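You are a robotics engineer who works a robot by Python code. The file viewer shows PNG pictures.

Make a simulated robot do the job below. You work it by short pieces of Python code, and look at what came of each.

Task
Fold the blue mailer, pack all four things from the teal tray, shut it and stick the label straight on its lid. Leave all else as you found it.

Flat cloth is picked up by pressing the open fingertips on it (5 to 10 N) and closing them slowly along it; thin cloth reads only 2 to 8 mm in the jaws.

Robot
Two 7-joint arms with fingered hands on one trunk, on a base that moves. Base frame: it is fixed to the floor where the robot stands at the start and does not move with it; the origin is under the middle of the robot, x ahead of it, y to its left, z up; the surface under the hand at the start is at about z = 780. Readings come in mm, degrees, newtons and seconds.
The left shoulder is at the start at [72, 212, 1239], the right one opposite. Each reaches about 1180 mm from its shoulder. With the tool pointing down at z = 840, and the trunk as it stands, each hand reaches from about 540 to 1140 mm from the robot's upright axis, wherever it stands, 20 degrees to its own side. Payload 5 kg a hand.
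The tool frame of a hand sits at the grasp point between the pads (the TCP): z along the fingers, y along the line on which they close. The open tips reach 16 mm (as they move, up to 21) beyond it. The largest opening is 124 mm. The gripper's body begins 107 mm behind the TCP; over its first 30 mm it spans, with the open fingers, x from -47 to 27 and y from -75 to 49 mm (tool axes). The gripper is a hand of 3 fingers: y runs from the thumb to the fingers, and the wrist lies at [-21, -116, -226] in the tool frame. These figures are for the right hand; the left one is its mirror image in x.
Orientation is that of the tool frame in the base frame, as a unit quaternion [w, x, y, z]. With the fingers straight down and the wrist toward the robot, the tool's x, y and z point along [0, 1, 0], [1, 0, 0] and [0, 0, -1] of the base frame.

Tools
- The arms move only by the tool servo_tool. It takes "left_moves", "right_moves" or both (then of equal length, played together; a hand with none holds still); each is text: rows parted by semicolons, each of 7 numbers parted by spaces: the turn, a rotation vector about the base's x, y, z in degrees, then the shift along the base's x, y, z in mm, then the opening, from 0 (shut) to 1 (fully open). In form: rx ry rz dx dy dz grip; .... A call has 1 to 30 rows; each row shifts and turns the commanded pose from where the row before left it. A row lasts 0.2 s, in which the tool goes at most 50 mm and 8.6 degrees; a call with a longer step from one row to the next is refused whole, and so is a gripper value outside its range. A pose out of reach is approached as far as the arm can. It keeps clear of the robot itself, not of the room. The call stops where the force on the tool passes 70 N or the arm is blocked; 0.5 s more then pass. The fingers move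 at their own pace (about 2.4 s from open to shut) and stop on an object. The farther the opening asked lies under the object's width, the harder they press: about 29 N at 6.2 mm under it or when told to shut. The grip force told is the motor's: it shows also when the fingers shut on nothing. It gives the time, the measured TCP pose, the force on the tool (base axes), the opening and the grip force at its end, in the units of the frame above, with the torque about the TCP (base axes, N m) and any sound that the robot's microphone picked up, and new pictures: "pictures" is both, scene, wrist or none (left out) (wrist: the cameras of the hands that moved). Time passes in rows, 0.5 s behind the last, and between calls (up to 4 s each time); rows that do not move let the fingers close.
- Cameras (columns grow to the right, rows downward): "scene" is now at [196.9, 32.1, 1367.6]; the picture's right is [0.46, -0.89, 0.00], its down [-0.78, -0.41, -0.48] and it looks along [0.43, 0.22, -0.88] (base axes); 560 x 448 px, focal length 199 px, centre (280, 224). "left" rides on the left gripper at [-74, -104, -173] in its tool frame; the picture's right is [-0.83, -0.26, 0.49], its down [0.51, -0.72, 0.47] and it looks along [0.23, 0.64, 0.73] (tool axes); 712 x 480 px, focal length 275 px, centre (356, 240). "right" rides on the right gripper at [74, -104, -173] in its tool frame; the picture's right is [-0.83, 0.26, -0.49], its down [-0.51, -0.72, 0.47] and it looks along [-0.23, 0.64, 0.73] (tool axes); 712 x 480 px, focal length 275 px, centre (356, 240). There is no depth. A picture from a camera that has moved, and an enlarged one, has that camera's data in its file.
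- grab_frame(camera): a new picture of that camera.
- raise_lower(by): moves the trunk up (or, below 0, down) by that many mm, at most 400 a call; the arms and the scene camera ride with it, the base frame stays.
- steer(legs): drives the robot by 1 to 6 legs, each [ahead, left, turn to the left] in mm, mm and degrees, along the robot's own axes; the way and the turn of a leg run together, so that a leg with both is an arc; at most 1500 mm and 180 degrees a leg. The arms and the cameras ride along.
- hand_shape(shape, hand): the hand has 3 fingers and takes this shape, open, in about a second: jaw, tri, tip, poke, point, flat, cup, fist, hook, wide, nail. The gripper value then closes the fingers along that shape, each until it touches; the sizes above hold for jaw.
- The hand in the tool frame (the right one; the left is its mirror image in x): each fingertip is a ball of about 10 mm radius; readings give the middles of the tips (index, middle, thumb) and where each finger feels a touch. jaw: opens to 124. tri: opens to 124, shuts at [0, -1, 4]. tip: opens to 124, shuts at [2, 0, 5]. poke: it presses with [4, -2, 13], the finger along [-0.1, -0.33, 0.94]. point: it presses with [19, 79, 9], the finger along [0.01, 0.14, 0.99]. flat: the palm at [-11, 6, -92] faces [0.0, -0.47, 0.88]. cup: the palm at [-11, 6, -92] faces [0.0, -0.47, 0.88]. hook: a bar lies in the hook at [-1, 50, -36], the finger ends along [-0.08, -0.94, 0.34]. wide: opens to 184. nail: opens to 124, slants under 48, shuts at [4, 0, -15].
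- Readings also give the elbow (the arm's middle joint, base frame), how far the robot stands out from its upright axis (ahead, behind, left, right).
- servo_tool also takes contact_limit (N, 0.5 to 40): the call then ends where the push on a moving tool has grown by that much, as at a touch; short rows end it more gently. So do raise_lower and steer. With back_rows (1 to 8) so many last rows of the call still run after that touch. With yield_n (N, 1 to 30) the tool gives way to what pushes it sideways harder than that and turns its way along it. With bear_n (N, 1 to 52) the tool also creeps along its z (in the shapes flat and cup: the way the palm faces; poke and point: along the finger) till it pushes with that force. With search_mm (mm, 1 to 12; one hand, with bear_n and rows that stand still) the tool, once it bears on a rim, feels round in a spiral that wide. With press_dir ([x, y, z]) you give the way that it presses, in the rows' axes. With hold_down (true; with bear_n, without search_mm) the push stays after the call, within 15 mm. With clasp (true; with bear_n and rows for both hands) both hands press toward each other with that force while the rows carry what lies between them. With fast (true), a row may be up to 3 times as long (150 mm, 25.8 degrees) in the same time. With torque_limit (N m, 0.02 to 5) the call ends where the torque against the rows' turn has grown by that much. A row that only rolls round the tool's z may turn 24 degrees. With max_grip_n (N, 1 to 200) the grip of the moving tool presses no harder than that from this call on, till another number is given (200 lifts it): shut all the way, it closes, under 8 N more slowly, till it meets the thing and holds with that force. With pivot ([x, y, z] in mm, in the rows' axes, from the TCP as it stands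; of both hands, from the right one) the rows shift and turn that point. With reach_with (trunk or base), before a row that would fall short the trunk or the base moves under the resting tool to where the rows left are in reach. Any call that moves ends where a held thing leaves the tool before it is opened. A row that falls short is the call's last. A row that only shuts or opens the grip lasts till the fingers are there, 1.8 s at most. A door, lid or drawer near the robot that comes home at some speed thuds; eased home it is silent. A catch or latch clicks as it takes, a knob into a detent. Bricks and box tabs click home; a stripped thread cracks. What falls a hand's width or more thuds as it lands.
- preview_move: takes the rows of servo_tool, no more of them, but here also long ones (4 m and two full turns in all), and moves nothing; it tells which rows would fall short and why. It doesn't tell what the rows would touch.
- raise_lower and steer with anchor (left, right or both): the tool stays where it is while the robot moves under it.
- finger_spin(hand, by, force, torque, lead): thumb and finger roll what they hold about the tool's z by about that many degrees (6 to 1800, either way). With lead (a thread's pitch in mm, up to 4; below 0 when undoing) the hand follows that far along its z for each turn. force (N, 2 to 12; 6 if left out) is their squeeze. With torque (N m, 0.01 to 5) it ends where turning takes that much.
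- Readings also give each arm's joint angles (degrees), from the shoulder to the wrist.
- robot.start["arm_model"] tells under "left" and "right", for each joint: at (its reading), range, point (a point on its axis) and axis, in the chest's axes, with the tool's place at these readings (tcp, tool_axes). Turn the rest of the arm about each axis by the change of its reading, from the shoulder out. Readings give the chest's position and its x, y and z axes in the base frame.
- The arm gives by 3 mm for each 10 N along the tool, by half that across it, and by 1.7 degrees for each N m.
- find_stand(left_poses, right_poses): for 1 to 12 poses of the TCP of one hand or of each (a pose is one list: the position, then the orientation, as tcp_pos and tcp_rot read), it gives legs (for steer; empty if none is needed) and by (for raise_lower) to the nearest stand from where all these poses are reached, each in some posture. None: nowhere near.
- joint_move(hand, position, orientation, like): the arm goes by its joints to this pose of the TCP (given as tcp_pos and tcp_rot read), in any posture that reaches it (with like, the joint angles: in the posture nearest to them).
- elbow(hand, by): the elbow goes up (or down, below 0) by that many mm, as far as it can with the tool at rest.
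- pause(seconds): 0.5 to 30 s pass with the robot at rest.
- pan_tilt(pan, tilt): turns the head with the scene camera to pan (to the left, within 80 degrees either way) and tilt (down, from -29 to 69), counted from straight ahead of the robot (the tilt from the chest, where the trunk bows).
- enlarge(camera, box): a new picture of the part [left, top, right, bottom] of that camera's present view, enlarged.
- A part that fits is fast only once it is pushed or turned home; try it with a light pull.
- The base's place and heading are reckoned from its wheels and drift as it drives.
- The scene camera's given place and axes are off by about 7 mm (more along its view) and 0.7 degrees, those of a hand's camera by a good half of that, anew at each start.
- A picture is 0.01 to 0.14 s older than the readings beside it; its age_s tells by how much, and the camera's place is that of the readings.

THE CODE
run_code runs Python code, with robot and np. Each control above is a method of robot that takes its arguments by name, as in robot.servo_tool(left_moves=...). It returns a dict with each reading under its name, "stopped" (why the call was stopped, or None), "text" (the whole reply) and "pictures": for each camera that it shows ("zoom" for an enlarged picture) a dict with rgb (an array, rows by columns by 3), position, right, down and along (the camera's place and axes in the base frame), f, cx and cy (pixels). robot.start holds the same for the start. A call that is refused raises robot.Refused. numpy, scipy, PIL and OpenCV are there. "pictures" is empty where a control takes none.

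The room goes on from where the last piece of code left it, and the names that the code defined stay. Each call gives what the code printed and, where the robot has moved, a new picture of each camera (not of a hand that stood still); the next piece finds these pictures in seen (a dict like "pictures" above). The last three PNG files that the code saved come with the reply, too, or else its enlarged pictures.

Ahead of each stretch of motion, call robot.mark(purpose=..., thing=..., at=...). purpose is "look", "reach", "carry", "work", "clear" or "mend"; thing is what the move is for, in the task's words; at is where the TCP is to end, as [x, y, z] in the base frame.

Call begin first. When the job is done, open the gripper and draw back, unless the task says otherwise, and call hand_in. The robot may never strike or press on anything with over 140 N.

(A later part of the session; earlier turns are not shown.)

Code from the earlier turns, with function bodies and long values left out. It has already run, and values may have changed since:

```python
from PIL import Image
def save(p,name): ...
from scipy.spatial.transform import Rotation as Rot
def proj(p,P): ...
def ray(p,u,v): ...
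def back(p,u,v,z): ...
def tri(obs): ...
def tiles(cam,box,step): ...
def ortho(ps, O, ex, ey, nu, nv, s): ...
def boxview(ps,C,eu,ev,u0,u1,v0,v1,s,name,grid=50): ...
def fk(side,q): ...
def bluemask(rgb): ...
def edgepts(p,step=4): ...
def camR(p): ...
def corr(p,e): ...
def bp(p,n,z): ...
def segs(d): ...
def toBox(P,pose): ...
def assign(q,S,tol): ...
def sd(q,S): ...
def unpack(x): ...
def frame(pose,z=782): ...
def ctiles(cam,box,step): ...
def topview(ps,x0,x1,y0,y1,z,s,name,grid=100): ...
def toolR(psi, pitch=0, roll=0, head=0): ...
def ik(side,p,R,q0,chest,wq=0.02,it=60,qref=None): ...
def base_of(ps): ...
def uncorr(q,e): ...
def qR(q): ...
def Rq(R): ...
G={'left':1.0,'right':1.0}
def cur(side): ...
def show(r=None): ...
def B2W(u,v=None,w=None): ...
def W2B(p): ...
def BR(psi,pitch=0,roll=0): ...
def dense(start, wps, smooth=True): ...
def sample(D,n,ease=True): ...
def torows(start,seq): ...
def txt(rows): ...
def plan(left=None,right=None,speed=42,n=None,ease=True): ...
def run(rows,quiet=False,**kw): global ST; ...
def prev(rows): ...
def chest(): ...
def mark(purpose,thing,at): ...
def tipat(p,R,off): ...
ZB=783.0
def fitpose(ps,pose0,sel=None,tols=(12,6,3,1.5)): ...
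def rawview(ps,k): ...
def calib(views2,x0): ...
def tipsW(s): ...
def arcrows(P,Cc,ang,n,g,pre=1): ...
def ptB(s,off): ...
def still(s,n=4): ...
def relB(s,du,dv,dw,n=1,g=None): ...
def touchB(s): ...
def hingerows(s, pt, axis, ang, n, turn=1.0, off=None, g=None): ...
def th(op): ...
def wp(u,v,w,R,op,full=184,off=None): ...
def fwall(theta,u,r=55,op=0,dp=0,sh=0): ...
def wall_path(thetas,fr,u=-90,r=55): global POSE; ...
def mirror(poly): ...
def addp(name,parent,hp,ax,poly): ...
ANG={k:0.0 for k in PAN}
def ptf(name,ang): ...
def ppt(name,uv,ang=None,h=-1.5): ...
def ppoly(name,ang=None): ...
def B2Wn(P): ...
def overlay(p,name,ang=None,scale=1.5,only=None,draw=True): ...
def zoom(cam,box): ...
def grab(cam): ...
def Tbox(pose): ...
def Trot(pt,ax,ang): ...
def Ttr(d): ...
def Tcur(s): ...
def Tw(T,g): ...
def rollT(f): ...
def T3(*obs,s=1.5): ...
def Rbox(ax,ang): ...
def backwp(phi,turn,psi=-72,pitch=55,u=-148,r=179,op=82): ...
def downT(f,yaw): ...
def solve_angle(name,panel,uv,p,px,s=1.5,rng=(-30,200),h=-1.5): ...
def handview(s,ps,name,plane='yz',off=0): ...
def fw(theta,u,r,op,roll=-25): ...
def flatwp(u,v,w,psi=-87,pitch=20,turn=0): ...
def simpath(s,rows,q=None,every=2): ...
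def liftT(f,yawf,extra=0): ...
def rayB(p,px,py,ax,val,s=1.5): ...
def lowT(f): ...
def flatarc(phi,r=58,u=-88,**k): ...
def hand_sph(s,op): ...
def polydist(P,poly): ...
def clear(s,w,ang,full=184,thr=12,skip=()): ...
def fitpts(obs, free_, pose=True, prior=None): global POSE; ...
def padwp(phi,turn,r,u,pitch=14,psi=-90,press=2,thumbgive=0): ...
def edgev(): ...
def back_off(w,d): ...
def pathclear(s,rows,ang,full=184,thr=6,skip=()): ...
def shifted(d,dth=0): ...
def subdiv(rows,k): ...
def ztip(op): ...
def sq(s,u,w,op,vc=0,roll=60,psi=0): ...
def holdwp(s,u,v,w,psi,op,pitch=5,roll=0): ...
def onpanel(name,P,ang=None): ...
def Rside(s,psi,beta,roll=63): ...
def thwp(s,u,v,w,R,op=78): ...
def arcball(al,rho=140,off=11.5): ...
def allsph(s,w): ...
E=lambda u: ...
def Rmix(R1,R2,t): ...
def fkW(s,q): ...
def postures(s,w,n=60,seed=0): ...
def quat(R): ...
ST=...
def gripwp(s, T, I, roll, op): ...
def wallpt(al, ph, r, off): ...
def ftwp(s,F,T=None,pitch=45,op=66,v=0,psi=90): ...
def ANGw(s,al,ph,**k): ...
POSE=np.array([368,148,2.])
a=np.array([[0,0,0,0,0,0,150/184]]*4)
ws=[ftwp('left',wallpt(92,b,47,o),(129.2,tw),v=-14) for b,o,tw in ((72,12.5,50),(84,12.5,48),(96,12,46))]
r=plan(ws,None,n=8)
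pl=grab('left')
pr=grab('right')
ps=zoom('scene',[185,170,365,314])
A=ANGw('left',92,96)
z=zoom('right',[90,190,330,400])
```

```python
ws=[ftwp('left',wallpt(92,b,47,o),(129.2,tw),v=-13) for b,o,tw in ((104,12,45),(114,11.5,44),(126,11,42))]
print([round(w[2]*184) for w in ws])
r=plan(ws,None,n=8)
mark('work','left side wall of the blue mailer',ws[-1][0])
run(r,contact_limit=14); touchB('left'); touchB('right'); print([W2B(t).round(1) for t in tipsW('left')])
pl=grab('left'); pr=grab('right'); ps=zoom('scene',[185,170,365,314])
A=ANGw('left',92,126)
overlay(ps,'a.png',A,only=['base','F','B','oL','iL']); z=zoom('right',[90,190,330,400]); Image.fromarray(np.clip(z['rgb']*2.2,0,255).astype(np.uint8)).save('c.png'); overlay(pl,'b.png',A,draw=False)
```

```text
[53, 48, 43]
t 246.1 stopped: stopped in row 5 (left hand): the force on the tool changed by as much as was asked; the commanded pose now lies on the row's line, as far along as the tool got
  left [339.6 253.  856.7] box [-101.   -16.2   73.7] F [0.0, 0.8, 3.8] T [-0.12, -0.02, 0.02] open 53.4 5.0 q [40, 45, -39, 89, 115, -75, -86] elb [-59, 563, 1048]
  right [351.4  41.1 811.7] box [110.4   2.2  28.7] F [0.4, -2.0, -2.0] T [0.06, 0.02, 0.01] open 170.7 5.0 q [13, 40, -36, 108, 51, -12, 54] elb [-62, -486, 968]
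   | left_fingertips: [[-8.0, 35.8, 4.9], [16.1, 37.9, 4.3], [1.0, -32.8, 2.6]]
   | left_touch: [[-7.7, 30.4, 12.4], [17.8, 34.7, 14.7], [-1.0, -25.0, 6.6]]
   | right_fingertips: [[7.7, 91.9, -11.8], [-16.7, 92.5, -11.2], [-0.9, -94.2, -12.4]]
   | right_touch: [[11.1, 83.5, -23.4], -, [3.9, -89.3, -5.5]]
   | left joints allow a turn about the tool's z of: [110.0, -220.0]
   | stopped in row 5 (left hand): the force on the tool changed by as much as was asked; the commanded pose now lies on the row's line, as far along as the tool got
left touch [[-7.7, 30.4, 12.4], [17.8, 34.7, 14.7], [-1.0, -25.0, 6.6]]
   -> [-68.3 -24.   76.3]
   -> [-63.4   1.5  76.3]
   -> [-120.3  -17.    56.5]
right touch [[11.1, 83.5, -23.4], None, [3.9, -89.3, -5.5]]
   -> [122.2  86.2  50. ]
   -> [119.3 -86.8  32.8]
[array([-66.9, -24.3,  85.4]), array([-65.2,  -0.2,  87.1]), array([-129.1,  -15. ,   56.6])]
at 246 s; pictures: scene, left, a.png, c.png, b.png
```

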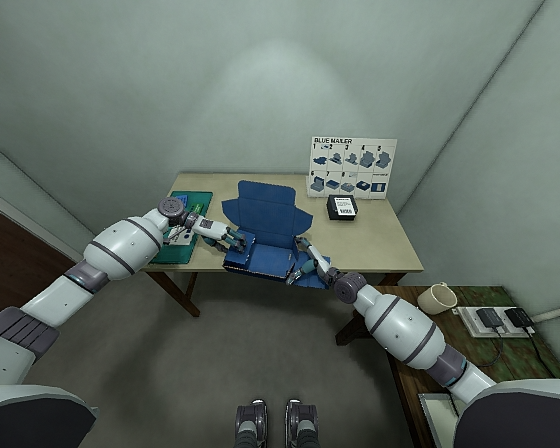

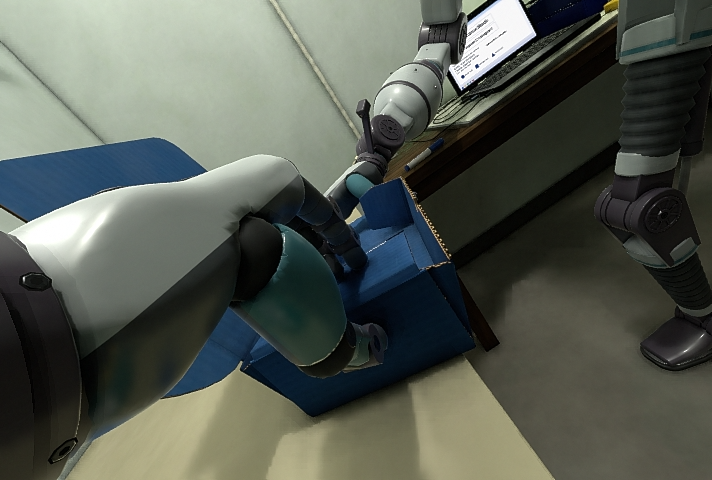

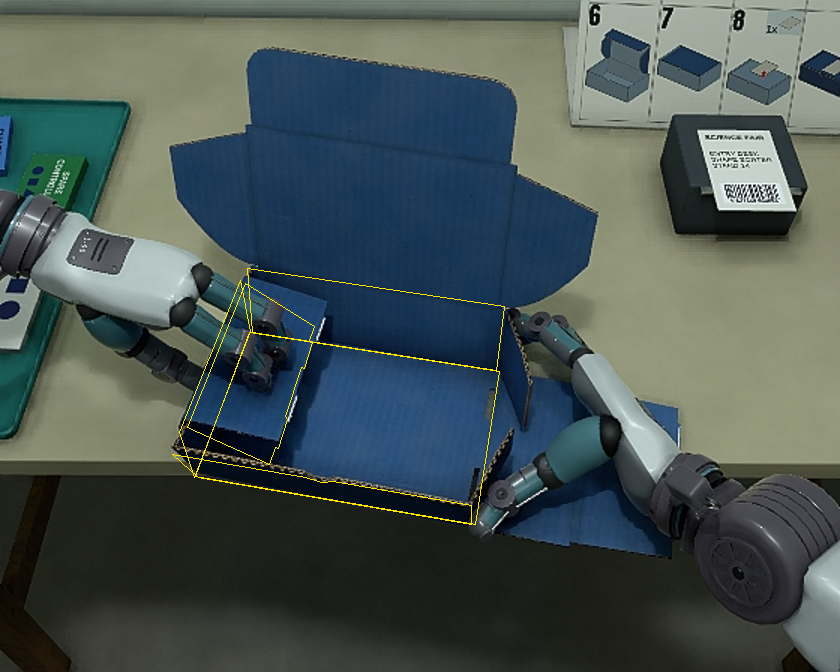

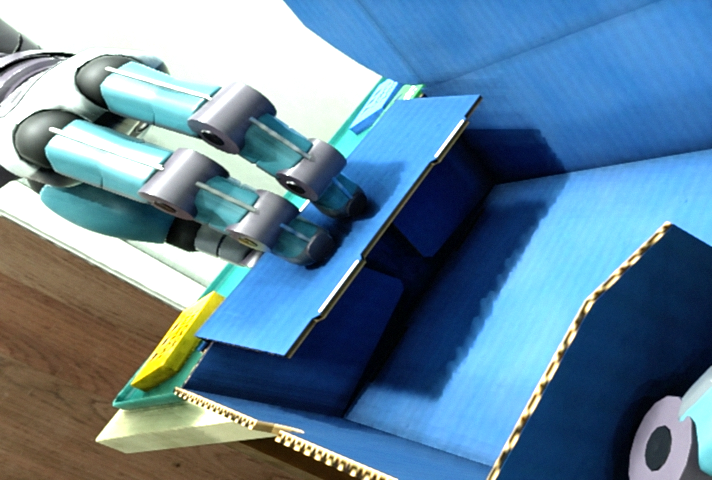

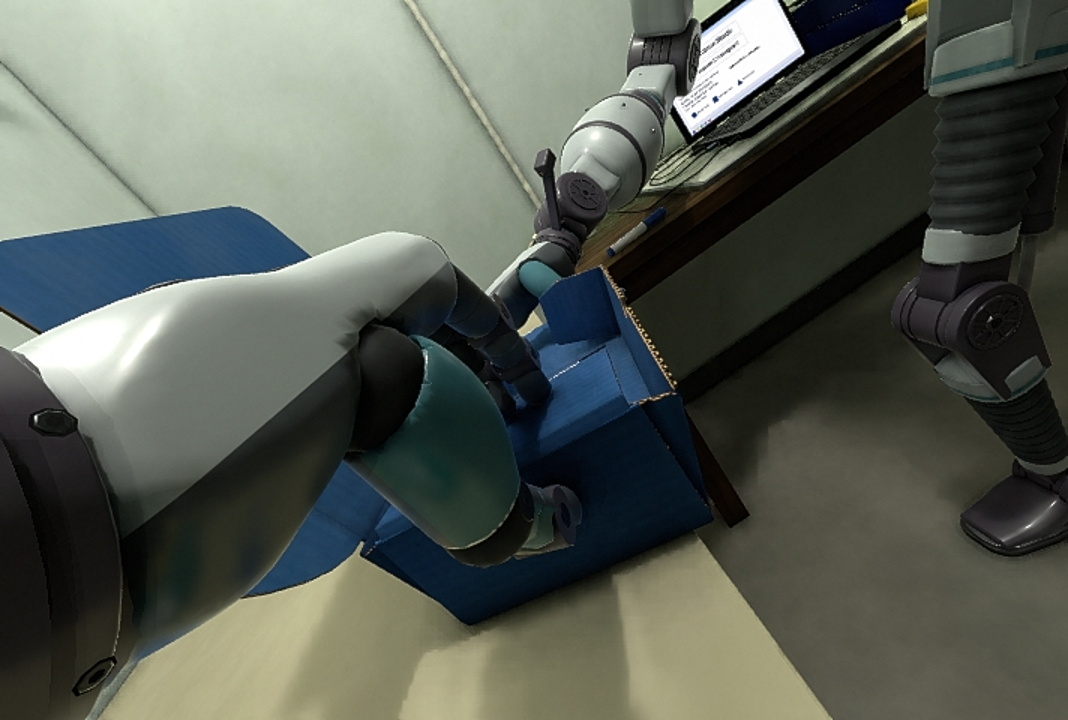

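```python
def zs(cam,box,name,gain=1.0):
    z=zoom(cam,box); Image.fromarray(np.clip(z['rgb']*gain,0,255).astype(np.uint8)).save(name); return z
z1=zs('left',[385,230,485,300],'a.png',2.0); z2=zs('scene',[212,250,252,282],'b.png',2.0); z3=zs('right',[130,300,230,385],'c.png',2.8)
```

```text
at 246 s; pictures: a.png, b.png, c.png
```

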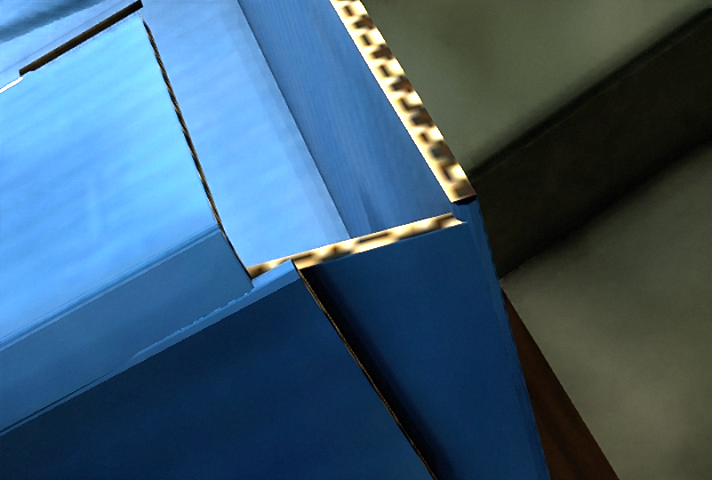

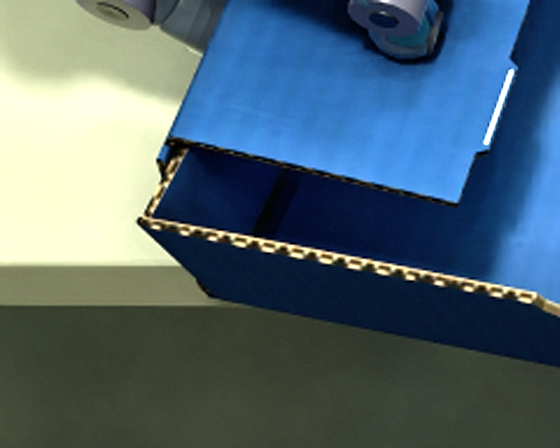

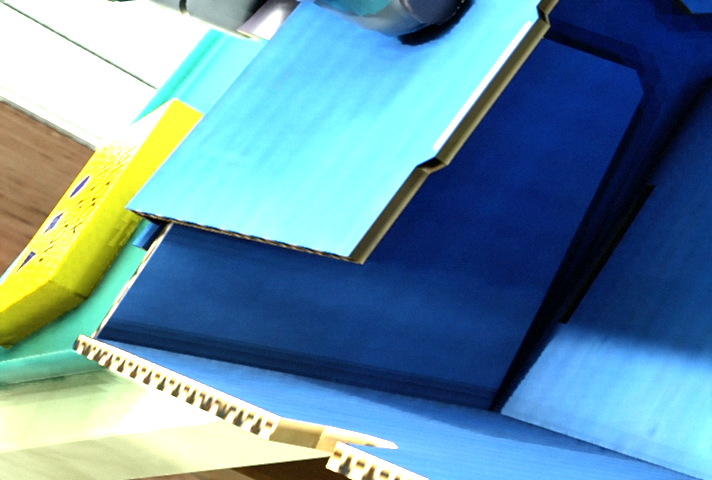

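```python
G['right']=1.0
a=np.vstack([[[0,0,0,0,0,0,1.0]],relB('right',-9,-1,-3,3,g=1.0)])
mark('mend','front and back walls of the blue mailer',cur('right')[0]+a[:,3:6].sum(0))
run({'right':a},quiet=True); touchB('right'); print(ST['stopped'],ST['right_wrist_force'],[W2B(t).round(1) for t in tipsW('right')])
a=relB('right',1,1,5,5); a[:,6]=np.linspace(178,160,5)/184; a=np.vstack([a,[[0,0,0,0,0,0,160/184]]*5])
run({'right':a}); touchB('right'); touchB('left'); print([W2B(t).round(1) for t in tipsW('right')])
pl=grab('left'); pr=grab('right'); ps=zoom('scene',[185,170,365,314])
A=ANGw('left',92,96,F=85,B=85)
overlay(ps,'a.png',A,only=['base','F','B','oL','iL','lid']); z3=zs('right',[90,190,330,400],'c.png',2.2); overlay(pl,'b.png',A,draw=False)
```

```text
right touch [None, None, [5.2, -74.8, -23.4]]
   -> [124.3 -73.2  39.4]
None [-0.6, -1.0, -0.2] [array([109.1, 100.6,  43.8]), array([117. , 103.7,  21.4]), array([ 124.9, -101.5,   32.3])]
t 250.5 stopped: None
  left [340.8 253.4 856. ] box [-101.4  -15.    73. ] F [1.2, 2.7, 4.3] T [-0.01, -0.04, 0.04] open 50.9 4.9 q [41, 45, -39, 90, 114, -75, -86] elb [-59, 564, 1050]
  right [351.8  48.9 814.6] box [102.6   2.4  31.6] F [-0.6, -2.8, -0.9] T [0.06, -0.06, 0.18] open 172.0 5.2 q [13, 38, -36, 108, 50, -12, 53] elb [-65, -480, 965]
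   | left_mean force: [1.23, 3.2, 4.95]
   | left_fingertips: [[-8.2, 34.0, 4.7], [15.4, 37.2, 4.0], [-0.5, -33.6, 3.9]]
   | left_touch: [[-8.6, 30.3, 12.1], [18.2, 34.0, 15.3], [1.1, -25.8, 7.2]]
   | right_mean force: [-0.95, -2.9, -1.22]
   | right_fingertips: [[7.6, 93.1, -11.7], [-15.9, 93.7, -12.3], [-1.9, -94.8, -14.1]]
   | right_touch: [[12.6, 82.0, -29.6], -, [0.6, -86.5, -10.1]]
   | right joints allow a turn about the tool's z of: [150.0, -360.0]
right touch [[12.6, 82.0, -29.6], None, [0.6, -86.5, -10.1]]
   -> [119.3  85.1  56.9]
   -> [117.1 -83.5  34.4]
left touch [[-8.6, 30.3, 12.1], [18.2, 34.0, 15.3], [1.1, -25.8, 7.2]]
   -> [-68.9 -23.6  75.5]
   -> [-64.2   3.2  74.4]
   -> [-121.4  -13.8   55.1]
[array([104.2,  95.5,  45.3]), array([114.3,  97.2,  24.1]), array([122.3, -91.4,  33.6])]
at 251 s; pictures: scene, right, a.png, c.png, b.png
```

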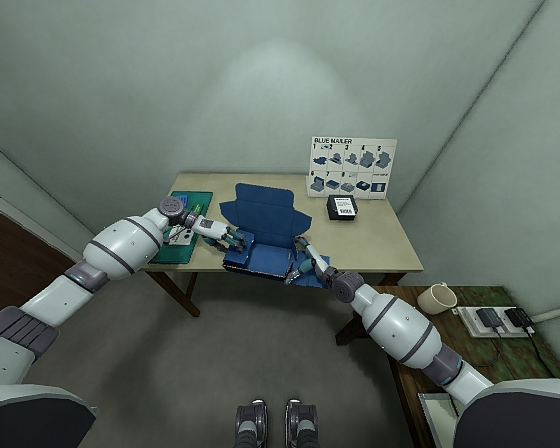

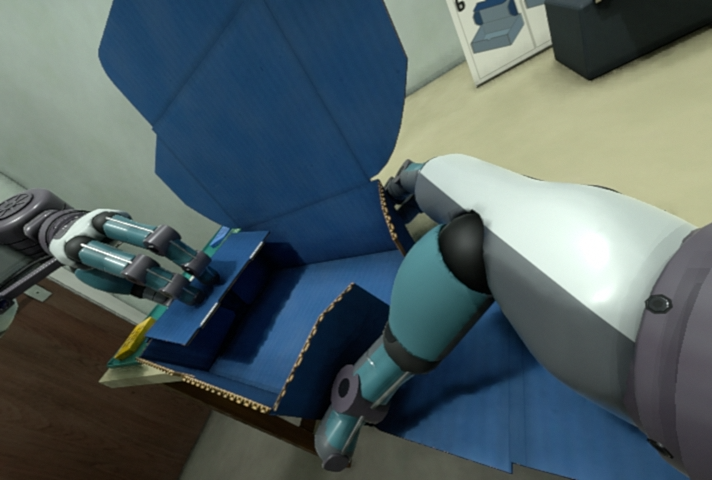

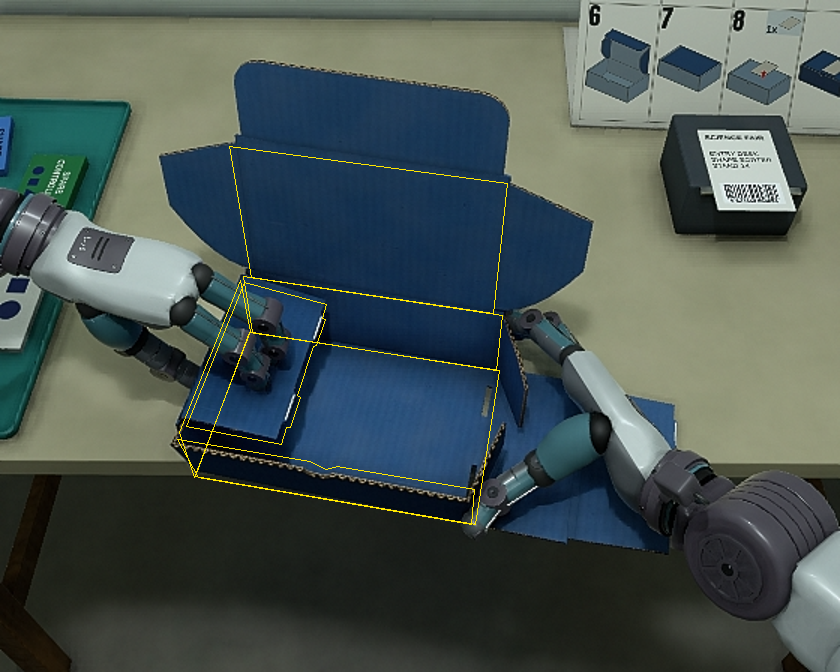

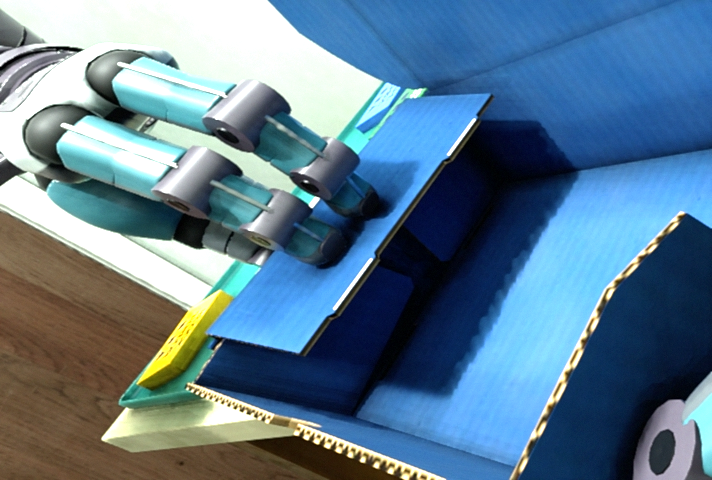

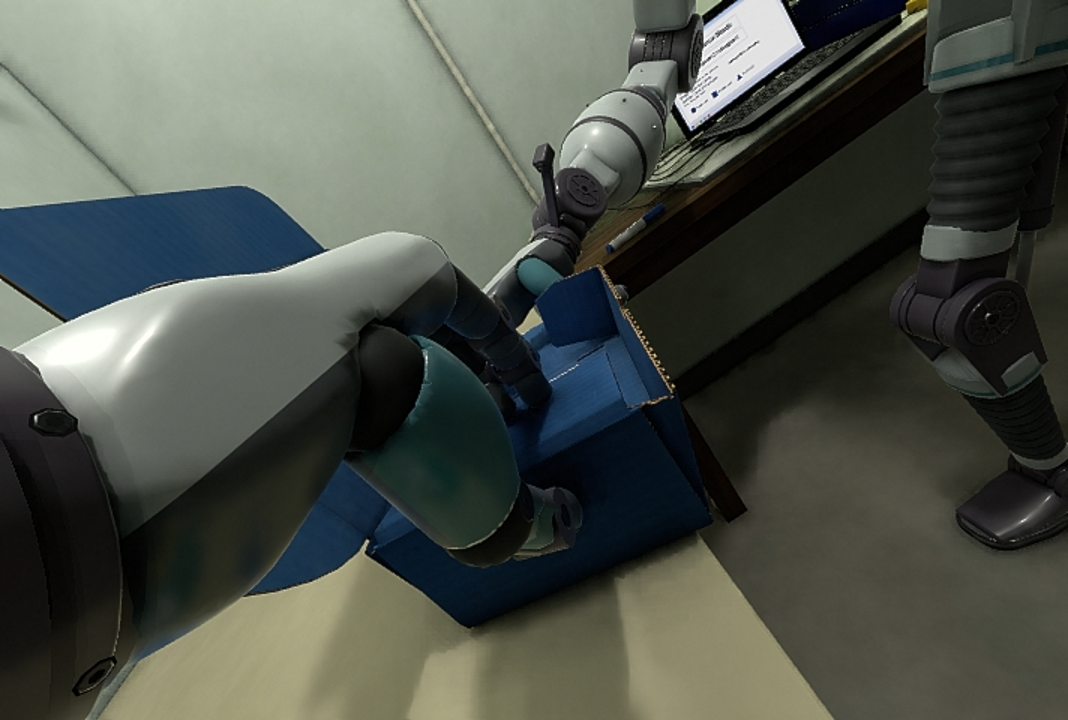

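```python
ANG.update(F=81,B=82,oL=93,sL=25,iL=72)
fitpts([(ps,487,402,'base',(113.7,40)),(ps,668,552,'iR',(280.5,-70.4)),(ps,567,542,'oR',(198.5,-77.3)),(pr,511*1.5,472*1.5,'oR',(198.5,-77.3)),(ps,674,402,'iR',(280.5,70.4)),(pl,711,521,'oL',(-120.3,-77.3)),(pl,470,627,'oL',(-120.3,77.3)),
(ps,173,444,'F',(-117.3,-153.8)),(ps,466,498,'F',(117.3,-153.8)),(pl,674,394,'F',(-117.3,-153.8)),(pl,599,266,'F',(117.3,-153.8)),(pr,275*1.5,410*1.5,'F',(117.3,-153.8)),(ps,235,135,'lid',(-109.5,303)),(ps,510,172,'lid',(109.5,303)),(pl,366,553,'B',(-117.3,152)),
(ps,279,439,'iL',(-280.5,-70.4)),(ps,326,302,'iL',(-280.5,70.4)),(pl,640,408,'oL',(-198.5,-77.3)),(pl,379,546,'oL',(-198.5,77.3)),(pr,191*1.5,344*1.5,'iL',(-280.5,-70.4)),(pr,268*1.5,232*1.5,'iL',(-280.5,70.4)),(pl,607,349,'iL',(-280.5,-70.4)),(pl,627,408,'iL',(-205,-73.3))],['F','B','oL','sL','iL'])
edgev(); touchB('right'); touchB('left')
for s in ('left','right'): print([W2B(t).round(1) for t in tipsW(s)])
p,R=cur('left'); print(Rot.from_matrix(BR(-90,0).T@R).as_rotvec(degrees=True).round(1))
```

```text
pose [356.2 153.   -2.9] {'F': 77.7, 'B': 82.5, 'oL': 91.0, 'sL': 58.1, 'iL': 39.4} res [0.5 1.  0.9 2.  3.2 2.9 0.9 0.7 1.6 0.9 1.9 1.4 1.8 2.  2.3 0.8 0.7 0.6
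 2.  1.1 5.8 1.  3.8]
edge v [-79. -40.  -0.]
right touch [[12.6, 82.0, -29.6], None, [0.6, -86.5, -10.1]]
   -> [119.1  84.   56.9]
   -> [120.4 -84.6  34.4]
left touch [[-8.6, 30.3, 12.1], [18.2, 34.0, 15.3], [1.1, -25.8, 7.2]]
   -> [-66.8 -28.5  75.5]
   -> [-62.6  -1.6  74.4]
   -> [-119.5  -19.7   55.1]
[array([-66.8, -28.2,  83.8]), array([-64.7,  -4.5,  85.9]), array([-127.9,  -21.5,   54.6])]
[array([103.9,  94.1,  45.3]), array([113.9,  96. ,  24.1]), array([125.8, -92.4,  33.6])]
[-26.2   0.6  -1. ]
at 251 s; pictures: none, as the robot has not moved
```

```python
a=hingerows('right',(120.4,-84.6,34),(0,0,1),4.2,5); a[:,3:6]+=relB('right',0,3.5,0,5)[:,3:6]
mark('work','front and back walls of the blue mailer',cur('right')[0]+a[:,3:6].sum(0))
run({'right':np.vstack([a,still('right',2)['right']])},contact_limit=8); touchB('right'); touchB('left'); print([W2B(t).round(1) for t in tipsW('right')])
pl=grab('left'); pr=grab('right'); ps=zoom('scene',[185,170,365,314])
A=dict(ANG,F=85,B=85)
overlay(ps,'a.png',A,only=['base','F','B','oL','iL','lid']); z3=zs('right',[90,190,330,400],'c.png',2.2); overlay(pl,'b.png',A,only=['F','B','oL','iL'])
```

```text
t 252.3 stopped: None
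  left [339.6 254.1 855.9] box [-100.1  -21.8   72.9] F [-0.5, 6.0, 4.5] T [0.07, 0.02, 0.03] open 50.8 4.9 q [41, 45, -39, 90, 114, -75, -86] elb [-58, 562, 1054]
  right [353.1  53.  813.9] box [100.    2.   30.9] F [1.2, -5.7, -0.8] T [0.16, 0.06, -0.16] open 171.3 4.6 q [20, 43, -44, 106, 57, -9, 52] elb [-22, -500, 990]
   | left_mean force: [0.38, 4.95, 4.93]
   | left_fingertips: [[-8.2, 34.0, 4.7], [15.5, 36.0, 3.7], [-0.5, -33.6, 3.9]]
   | left_touch: [[-7.2, 28.1, 12.4], [17.1, 32.9, 14.8], [-1.6, -27.3, 7.0]]
   | right_mean force: [0.9, -5.81, -1.08]
   | right_fingertips: [[8.2, 94.8, -13.3], [-16.0, 93.5, -10.9], [-2.2, -94.4, -12.9]]
   | right_touch: [[13.1, 80.9, -35.5], -, [2.1, -86.1, -8.8]]
   | right joints allow a turn about the tool's z of: [150.0, -360.0]
right touch [[13.1, 80.9, -35.5], None, [2.1, -86.1, -8.8]]
   -> [115.2  85.4  59. ]
   -> [119.6 -82.2  34.6]
left touch [[-7.2, 28.1, 12.4], [17.1, 32.9, 14.8], [-1.6, -27.3, 7.0]]
   -> [-69.3 -28.4  74.1]
   -> [-64.4  -4.   74.1]
   -> [-121.6  -23.7   54.6]
[array([95. , 96.8, 45.8]), array([102.7,  97.1,  22.7]), array([126.3, -89.6,  32.2])]
at 252 s; pictures: scene, right, a.png, c.png, b.png
```

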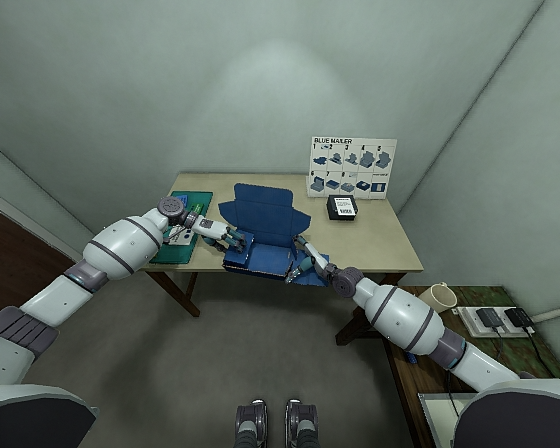

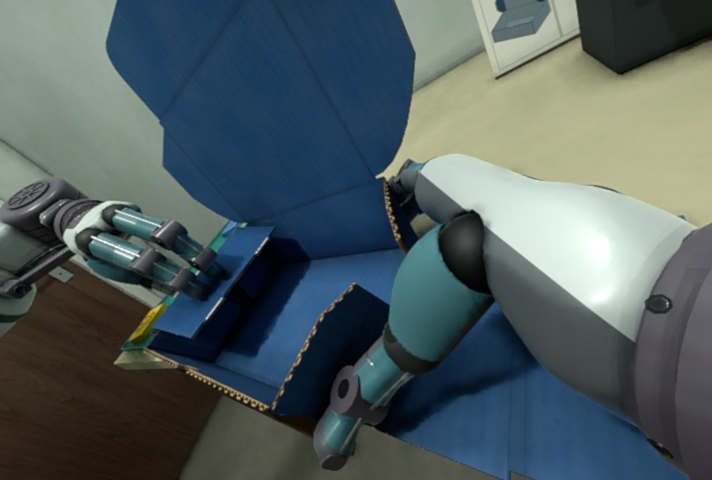

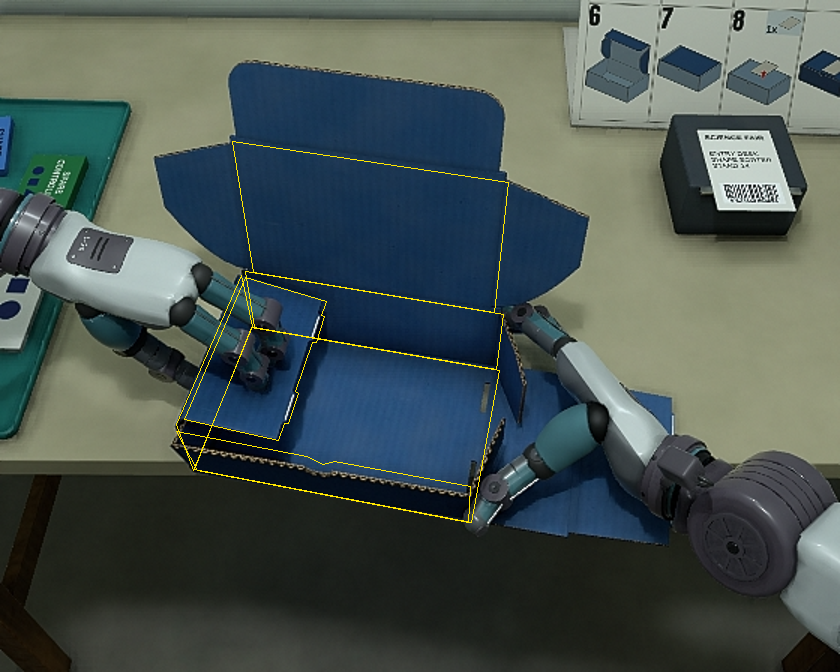

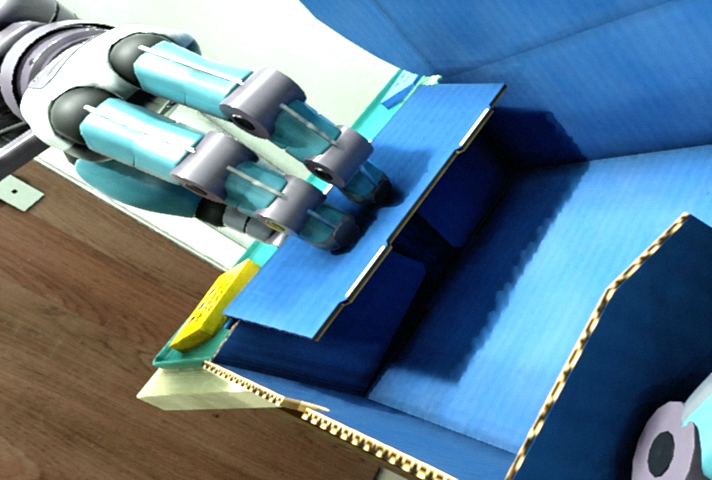

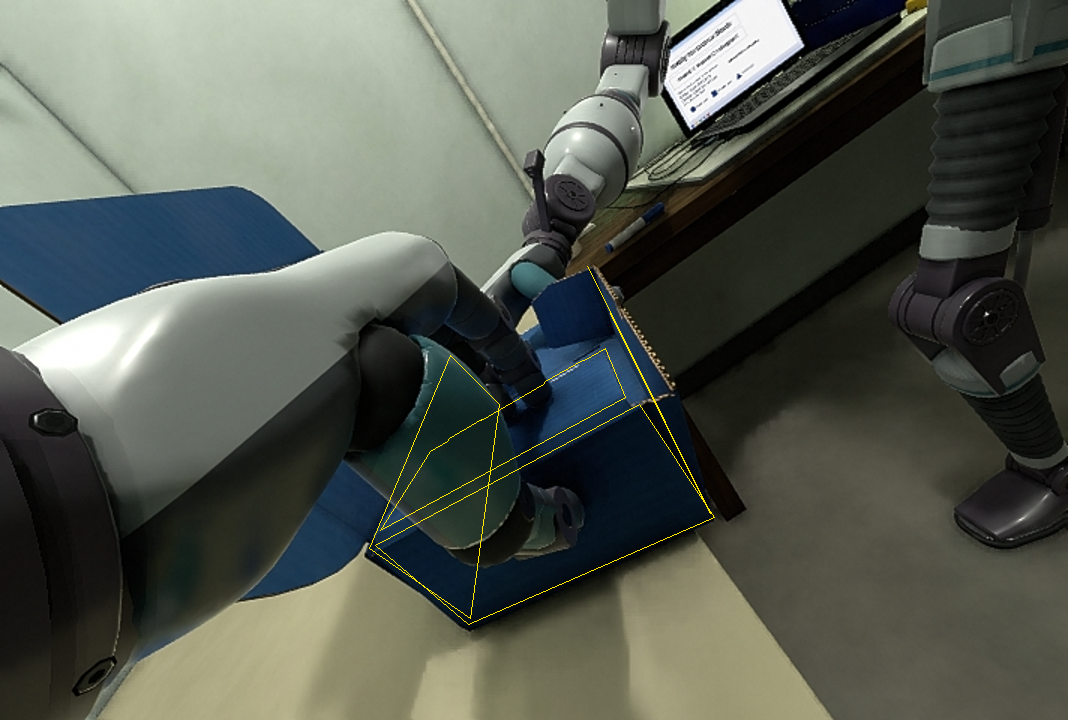

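```python
G['left']=48/184
a=np.vstack([relB('left',-6,0,-1,3),still('left',2)['left']])
mark('work','left side wall of the blue mailer',cur('left')[0]+a[:,3:6].sum(0))
run({'left':a}); touchB('left'); touchB('right')
z1=zs('left',[385,230,485,300],'a.png',2.0); z2=zs('scene',[208,228,268,280],'b.png',1.8); z3=zs('right',[110,200,330,400],'c.png',2.6)
```

```text
t 253.8 stopped: None
  left [339.8 259.3 855. ] box [-105.3  -21.8   72. ] F [-0.1, 2.3, 5.0] T [-0.03, -0.01, 0.06] open 50.3 4.7 q [40, 46, -39, 89, 114, -75, -86] elb [-62, 562, 1051]
  right [354.5  54.8 816.4] box [98.2  3.3 33.4] F [-1.0, -2.7, -0.2] T [0.11, 0.02, -0.01] open 170.2 4.8 q [21, 43, -45, 106, 57, -8, 51] elb [-18, -497, 990]
   | left_mean force: [-0.25, 1.94, 4.04]
   | left_fingertips: [[-8.2, 34.0, 4.7], [16.3, 37.1, 3.8], [-0.6, -33.2, 3.3]]
   | left_touch: [[-7.8, 28.6, 12.2], [18.3, 34.9, 14.9], [-0.1, -25.2, 7.2]]
   | right_mean force: [-0.15, -3.47, -0.58]
   | right_fingertips: [[8.9, 92.4, -11.3], [-16.0, 93.5, -10.9], [-2.0, -93.9, -12.2]]
   | right_touch: [[13.4, 78.0, -35.5], -, [1.7, -85.9, -8.1]]
   | left joints allow a turn about the tool's z of: [110.0, -220.0]
left touch [[-7.8, 28.6, 12.2], [18.3, 34.9, 14.9], [-0.1, -25.2, 7.2]]
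   -> [-74.1 -29.   73.7]
   -> [-67.8  -2.7  74.1]
   -> [-124.7  -22.3   54.4]
right touch [[13.4, 78.0, -35.5], None, [1.7, -85.9, -8.1]]
   -> [113.2  84.   61.4]
   -> [117.8 -80.6  36.6]
at 254 s; pictures: scene, left, a.png, b.png, c.png
```

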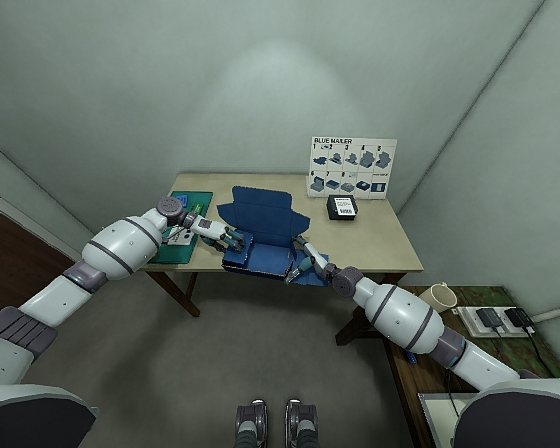

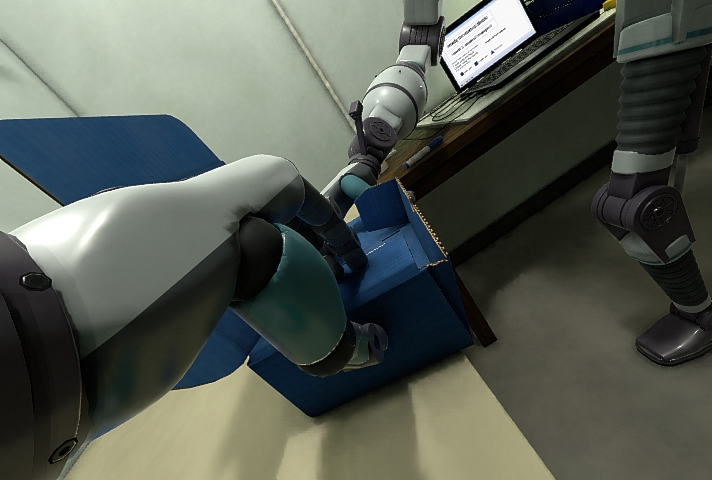

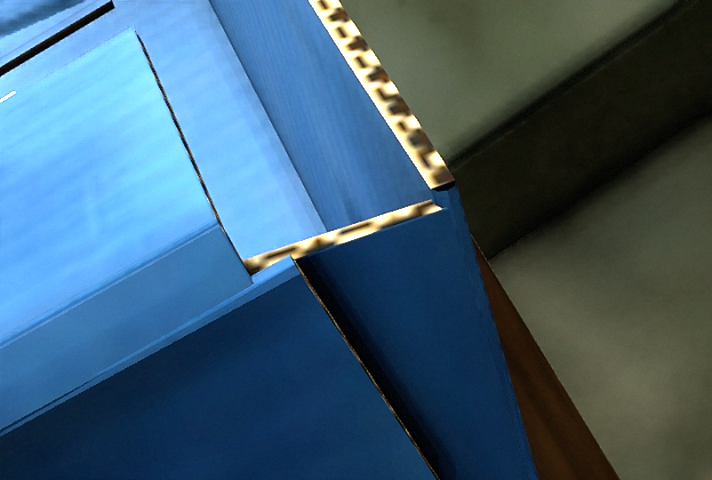

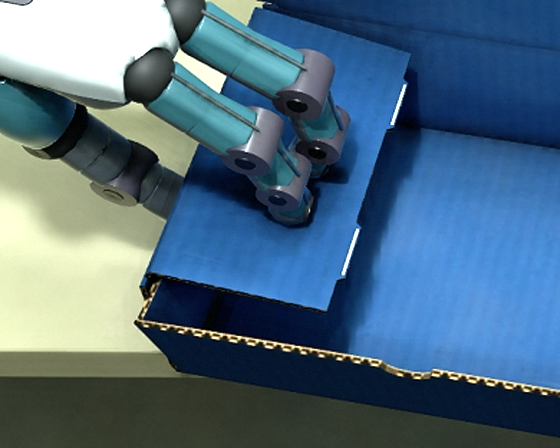

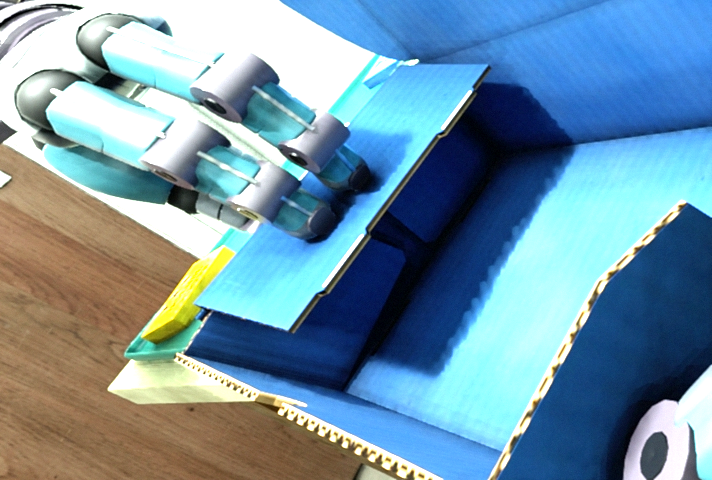

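```python
C,eu,ev=frame(POSE,ZB); POSE=np.array([*(C-4*eu+2*ev)[:2],-1.8])
T=[W2B(t) for t in tipsW('left')]; print(np.round(T,1))
vv=(T[0][1]+T[1][1])/2
ws=[ftwp('left',wallpt(90,b,r_,o),(131.2,tw),v=vv) for b,r_,o,tw in ((108,50,10,53),(118,50,10.5,51),(128,50,10.5,48))]
print([round(w[2]*184) for w in ws],[wallpt(90,b,50,10).round() for b in (100,108,118,128)])
r=plan(ws,None,n=9)
mark('work','left side wall of the blue mailer',ws[-1][0])
run(r,contact_limit=12); touchB('left'); touchB('right'); print([W2B(t).round(1) for t in tipsW('left')])
z1=zs('left',[360,190,510,340],'a.png',2.0); z2=zs('scene',[208,228,268,280],'b.png',1.8); z3=zs('right',[110,200,330,400],'c.png',2.6)
```

```text
[[ -69.2  -30.    82.8]
 [ -66.8   -5.5   85. ]
 [-130.1  -22.4   54.4]]
[49, 46, 42] [array([64., 82.]), array([64., 75.]), array([66., 65.]), array([69., 57.])]
t 255.9 stopped: None
  left [340.9 256.6 844.5] box [-99.1 -20.6  61.5] F [-0.6, 1.0, 10.7] T [-0.43, 0.15, 0.0] open 49.4 4.7 q [46, 47, -46, 96, 97, -73, -73] elb [-41, 576, 1073]
  right [354.5  55.1 814.8] box [101.9  -0.7  31.8] F [0.2, -3.7, -1.5] T [0.05, 0.01, 0.05] open 169.4 5.8 q [21, 43, -46, 106, 58, -8, 51] elb [-17, -501, 993]
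   | left_fingertips: [[-7.4, 32.2, 4.2], [15.3, 36.2, 3.5], [-0.7, -32.5, 3.3]]
   | left_touch: [[-11.6, 30.6, 14.5], -, [0.4, -22.5, 3.2]]
   | right_fingertips: [[7.4, 90.9, -10.8], [-16.1, 92.1, -10.1], [-2.0, -93.9, -12.2]]
   | right_touch: [[12.1, 77.4, -34.2], -, [2.6, -84.7, -7.1]]
   | left joints allow a turn about the tool's z of: [130.0, -160.0]
left touch [[-11.6, 30.6, 14.5], None, [0.4, -22.5, 3.2]]
   -> [-66.7 -32.3  51.8]
   -> [-120.9  -20.2   54.9]
right touch [[12.1, 77.4, -34.2], None, [2.6, -84.7, -7.1]]
   -> [117.7  79.1  58.1]
   -> [118.6 -84.   35.5]
[array([-66.7, -28.1,  62.2]), array([-62.8,  -5.4,  63.5]), array([-130.7,  -21.3,   53.3])]
at 256 s; pictures: scene, left, a.png, b.png, c.png
```

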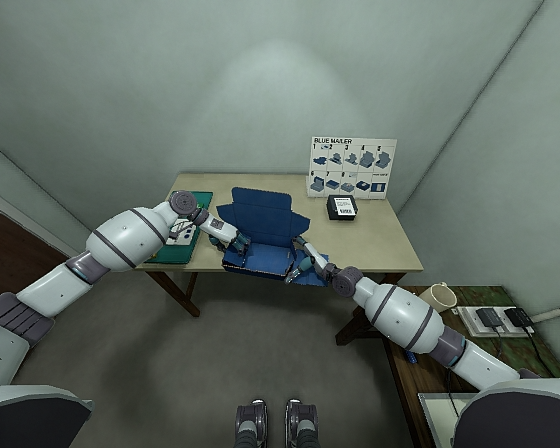

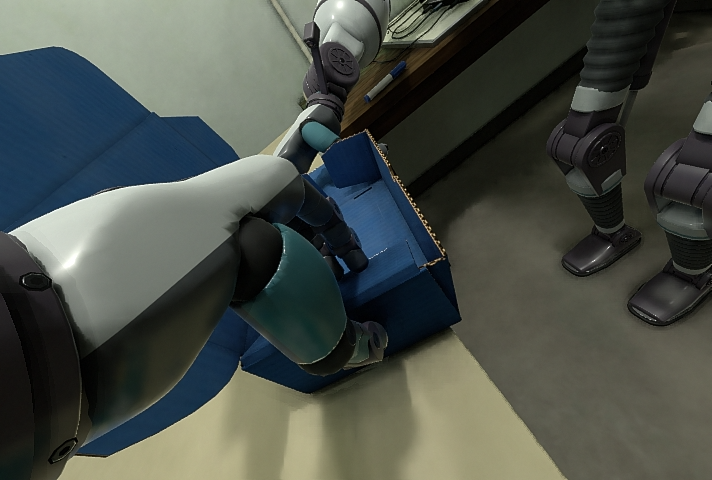

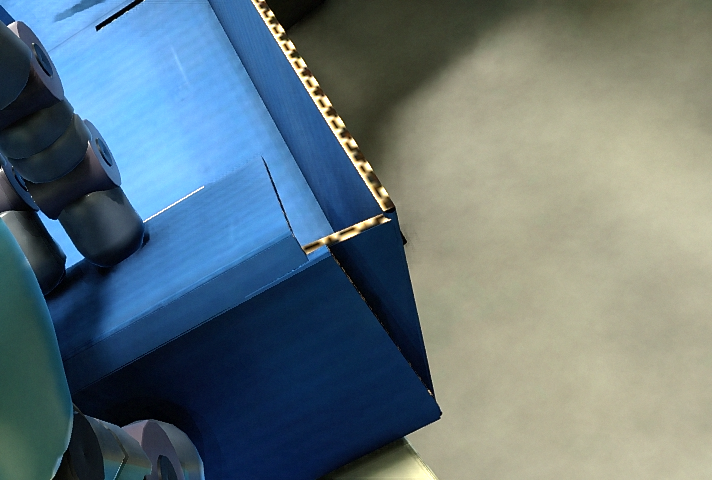

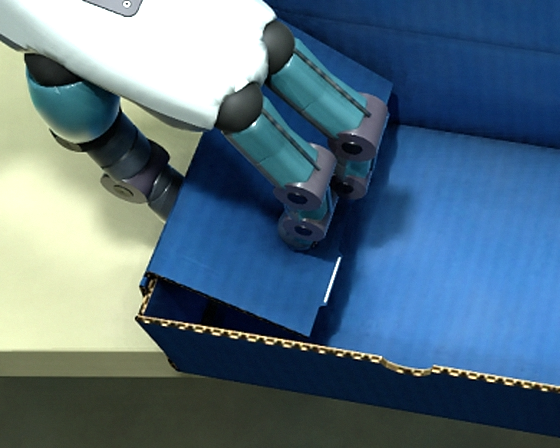

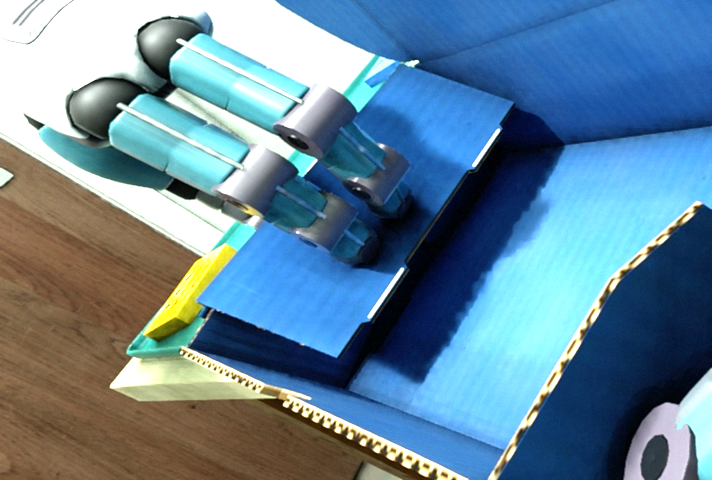

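```python
T=[W2B(t) for t in tipsW('left')]
w1=ftwp('left',(68,64),(130.7,46),v=-17); w2=ftwp('left',(71,64),(130.7,38),v=-17)
r=plan([w1,w2],None,n=5)['left']; r[:,6]=20/184
r=np.vstack([r,[[0,0,0,0,0,0,20/184]]*3])
run({'left':r},contact_limit=14); touchB('left'); touchB('right'); print([W2B(t).round(1) for t in tipsW('left')])
z1=zs('left',[360,190,510,340],'a.png',2.0); z2=zs('scene',[208,228,268,280],'b.png',1.8); z3=zs('right',[110,200,330,400],'c.png',2.6)
```

```text
t 257.7 stopped: None
  left [341.6 258.9 834.4] box [-101.4  -20.    51.4] F [0.3, 2.3, 7.3] T [-0.05, 0.04, 0.04] open 49.6 5.5 q [41, 45, -41, 88, 112, -74, -86] elb [-59, 560, 1053]
  right [354.6  55.4 814.8] box [101.6  -0.6  31.8] F [0.1, -1.9, -0.5] T [0.02, -0.02, 0.06] open 169.4 5.3 q [21, 43, -46, 106, 58, -8, 51] elb [-17, -502, 996]
   | left_mean force: [0.79, 2.07, 7.56]
   | left_fingertips: [[-8.3, 32.7, 5.1], [15.3, 36.2, 3.5], [-0.2, -31.4, 2.5]]
   | left_touch: [[-8.1, 27.5, 8.1], -, [-0.2, -23.1, 6.1]]
   | right_mean force: [0.42, -1.98, -0.66]
   | right_fingertips: [[7.4, 90.9, -10.8], [-16.1, 92.1, -10.1], [-2.0, -93.9, -12.2]]
   | right_touch: [[13.2, 76.8, -35.7], -, [2.7, -84.9, -8.4]]
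   | left joints allow a turn about the tool's z of: [110.0, -220.0]
left touch [[-8.1, 27.5, 8.1], None, [-0.2, -23.1, 6.1]]
   -> [-73.  -28.1  54.7]
   -> [-120.3  -20.2   36.7]
right touch [[13.2, 76.8, -35.7], None, [2.7, -84.9, -8.4]]
   -> [118.4  78.7  59.7]
   -> [119.5 -84.   36.1]
[array([-69.3, -28.3,  59.5]), array([-66.8,  -4.7,  62.4]), array([-129.3,  -20.2,   36.8])]
at 258 s; pictures: scene, left, a.png, b.png, c.png
```

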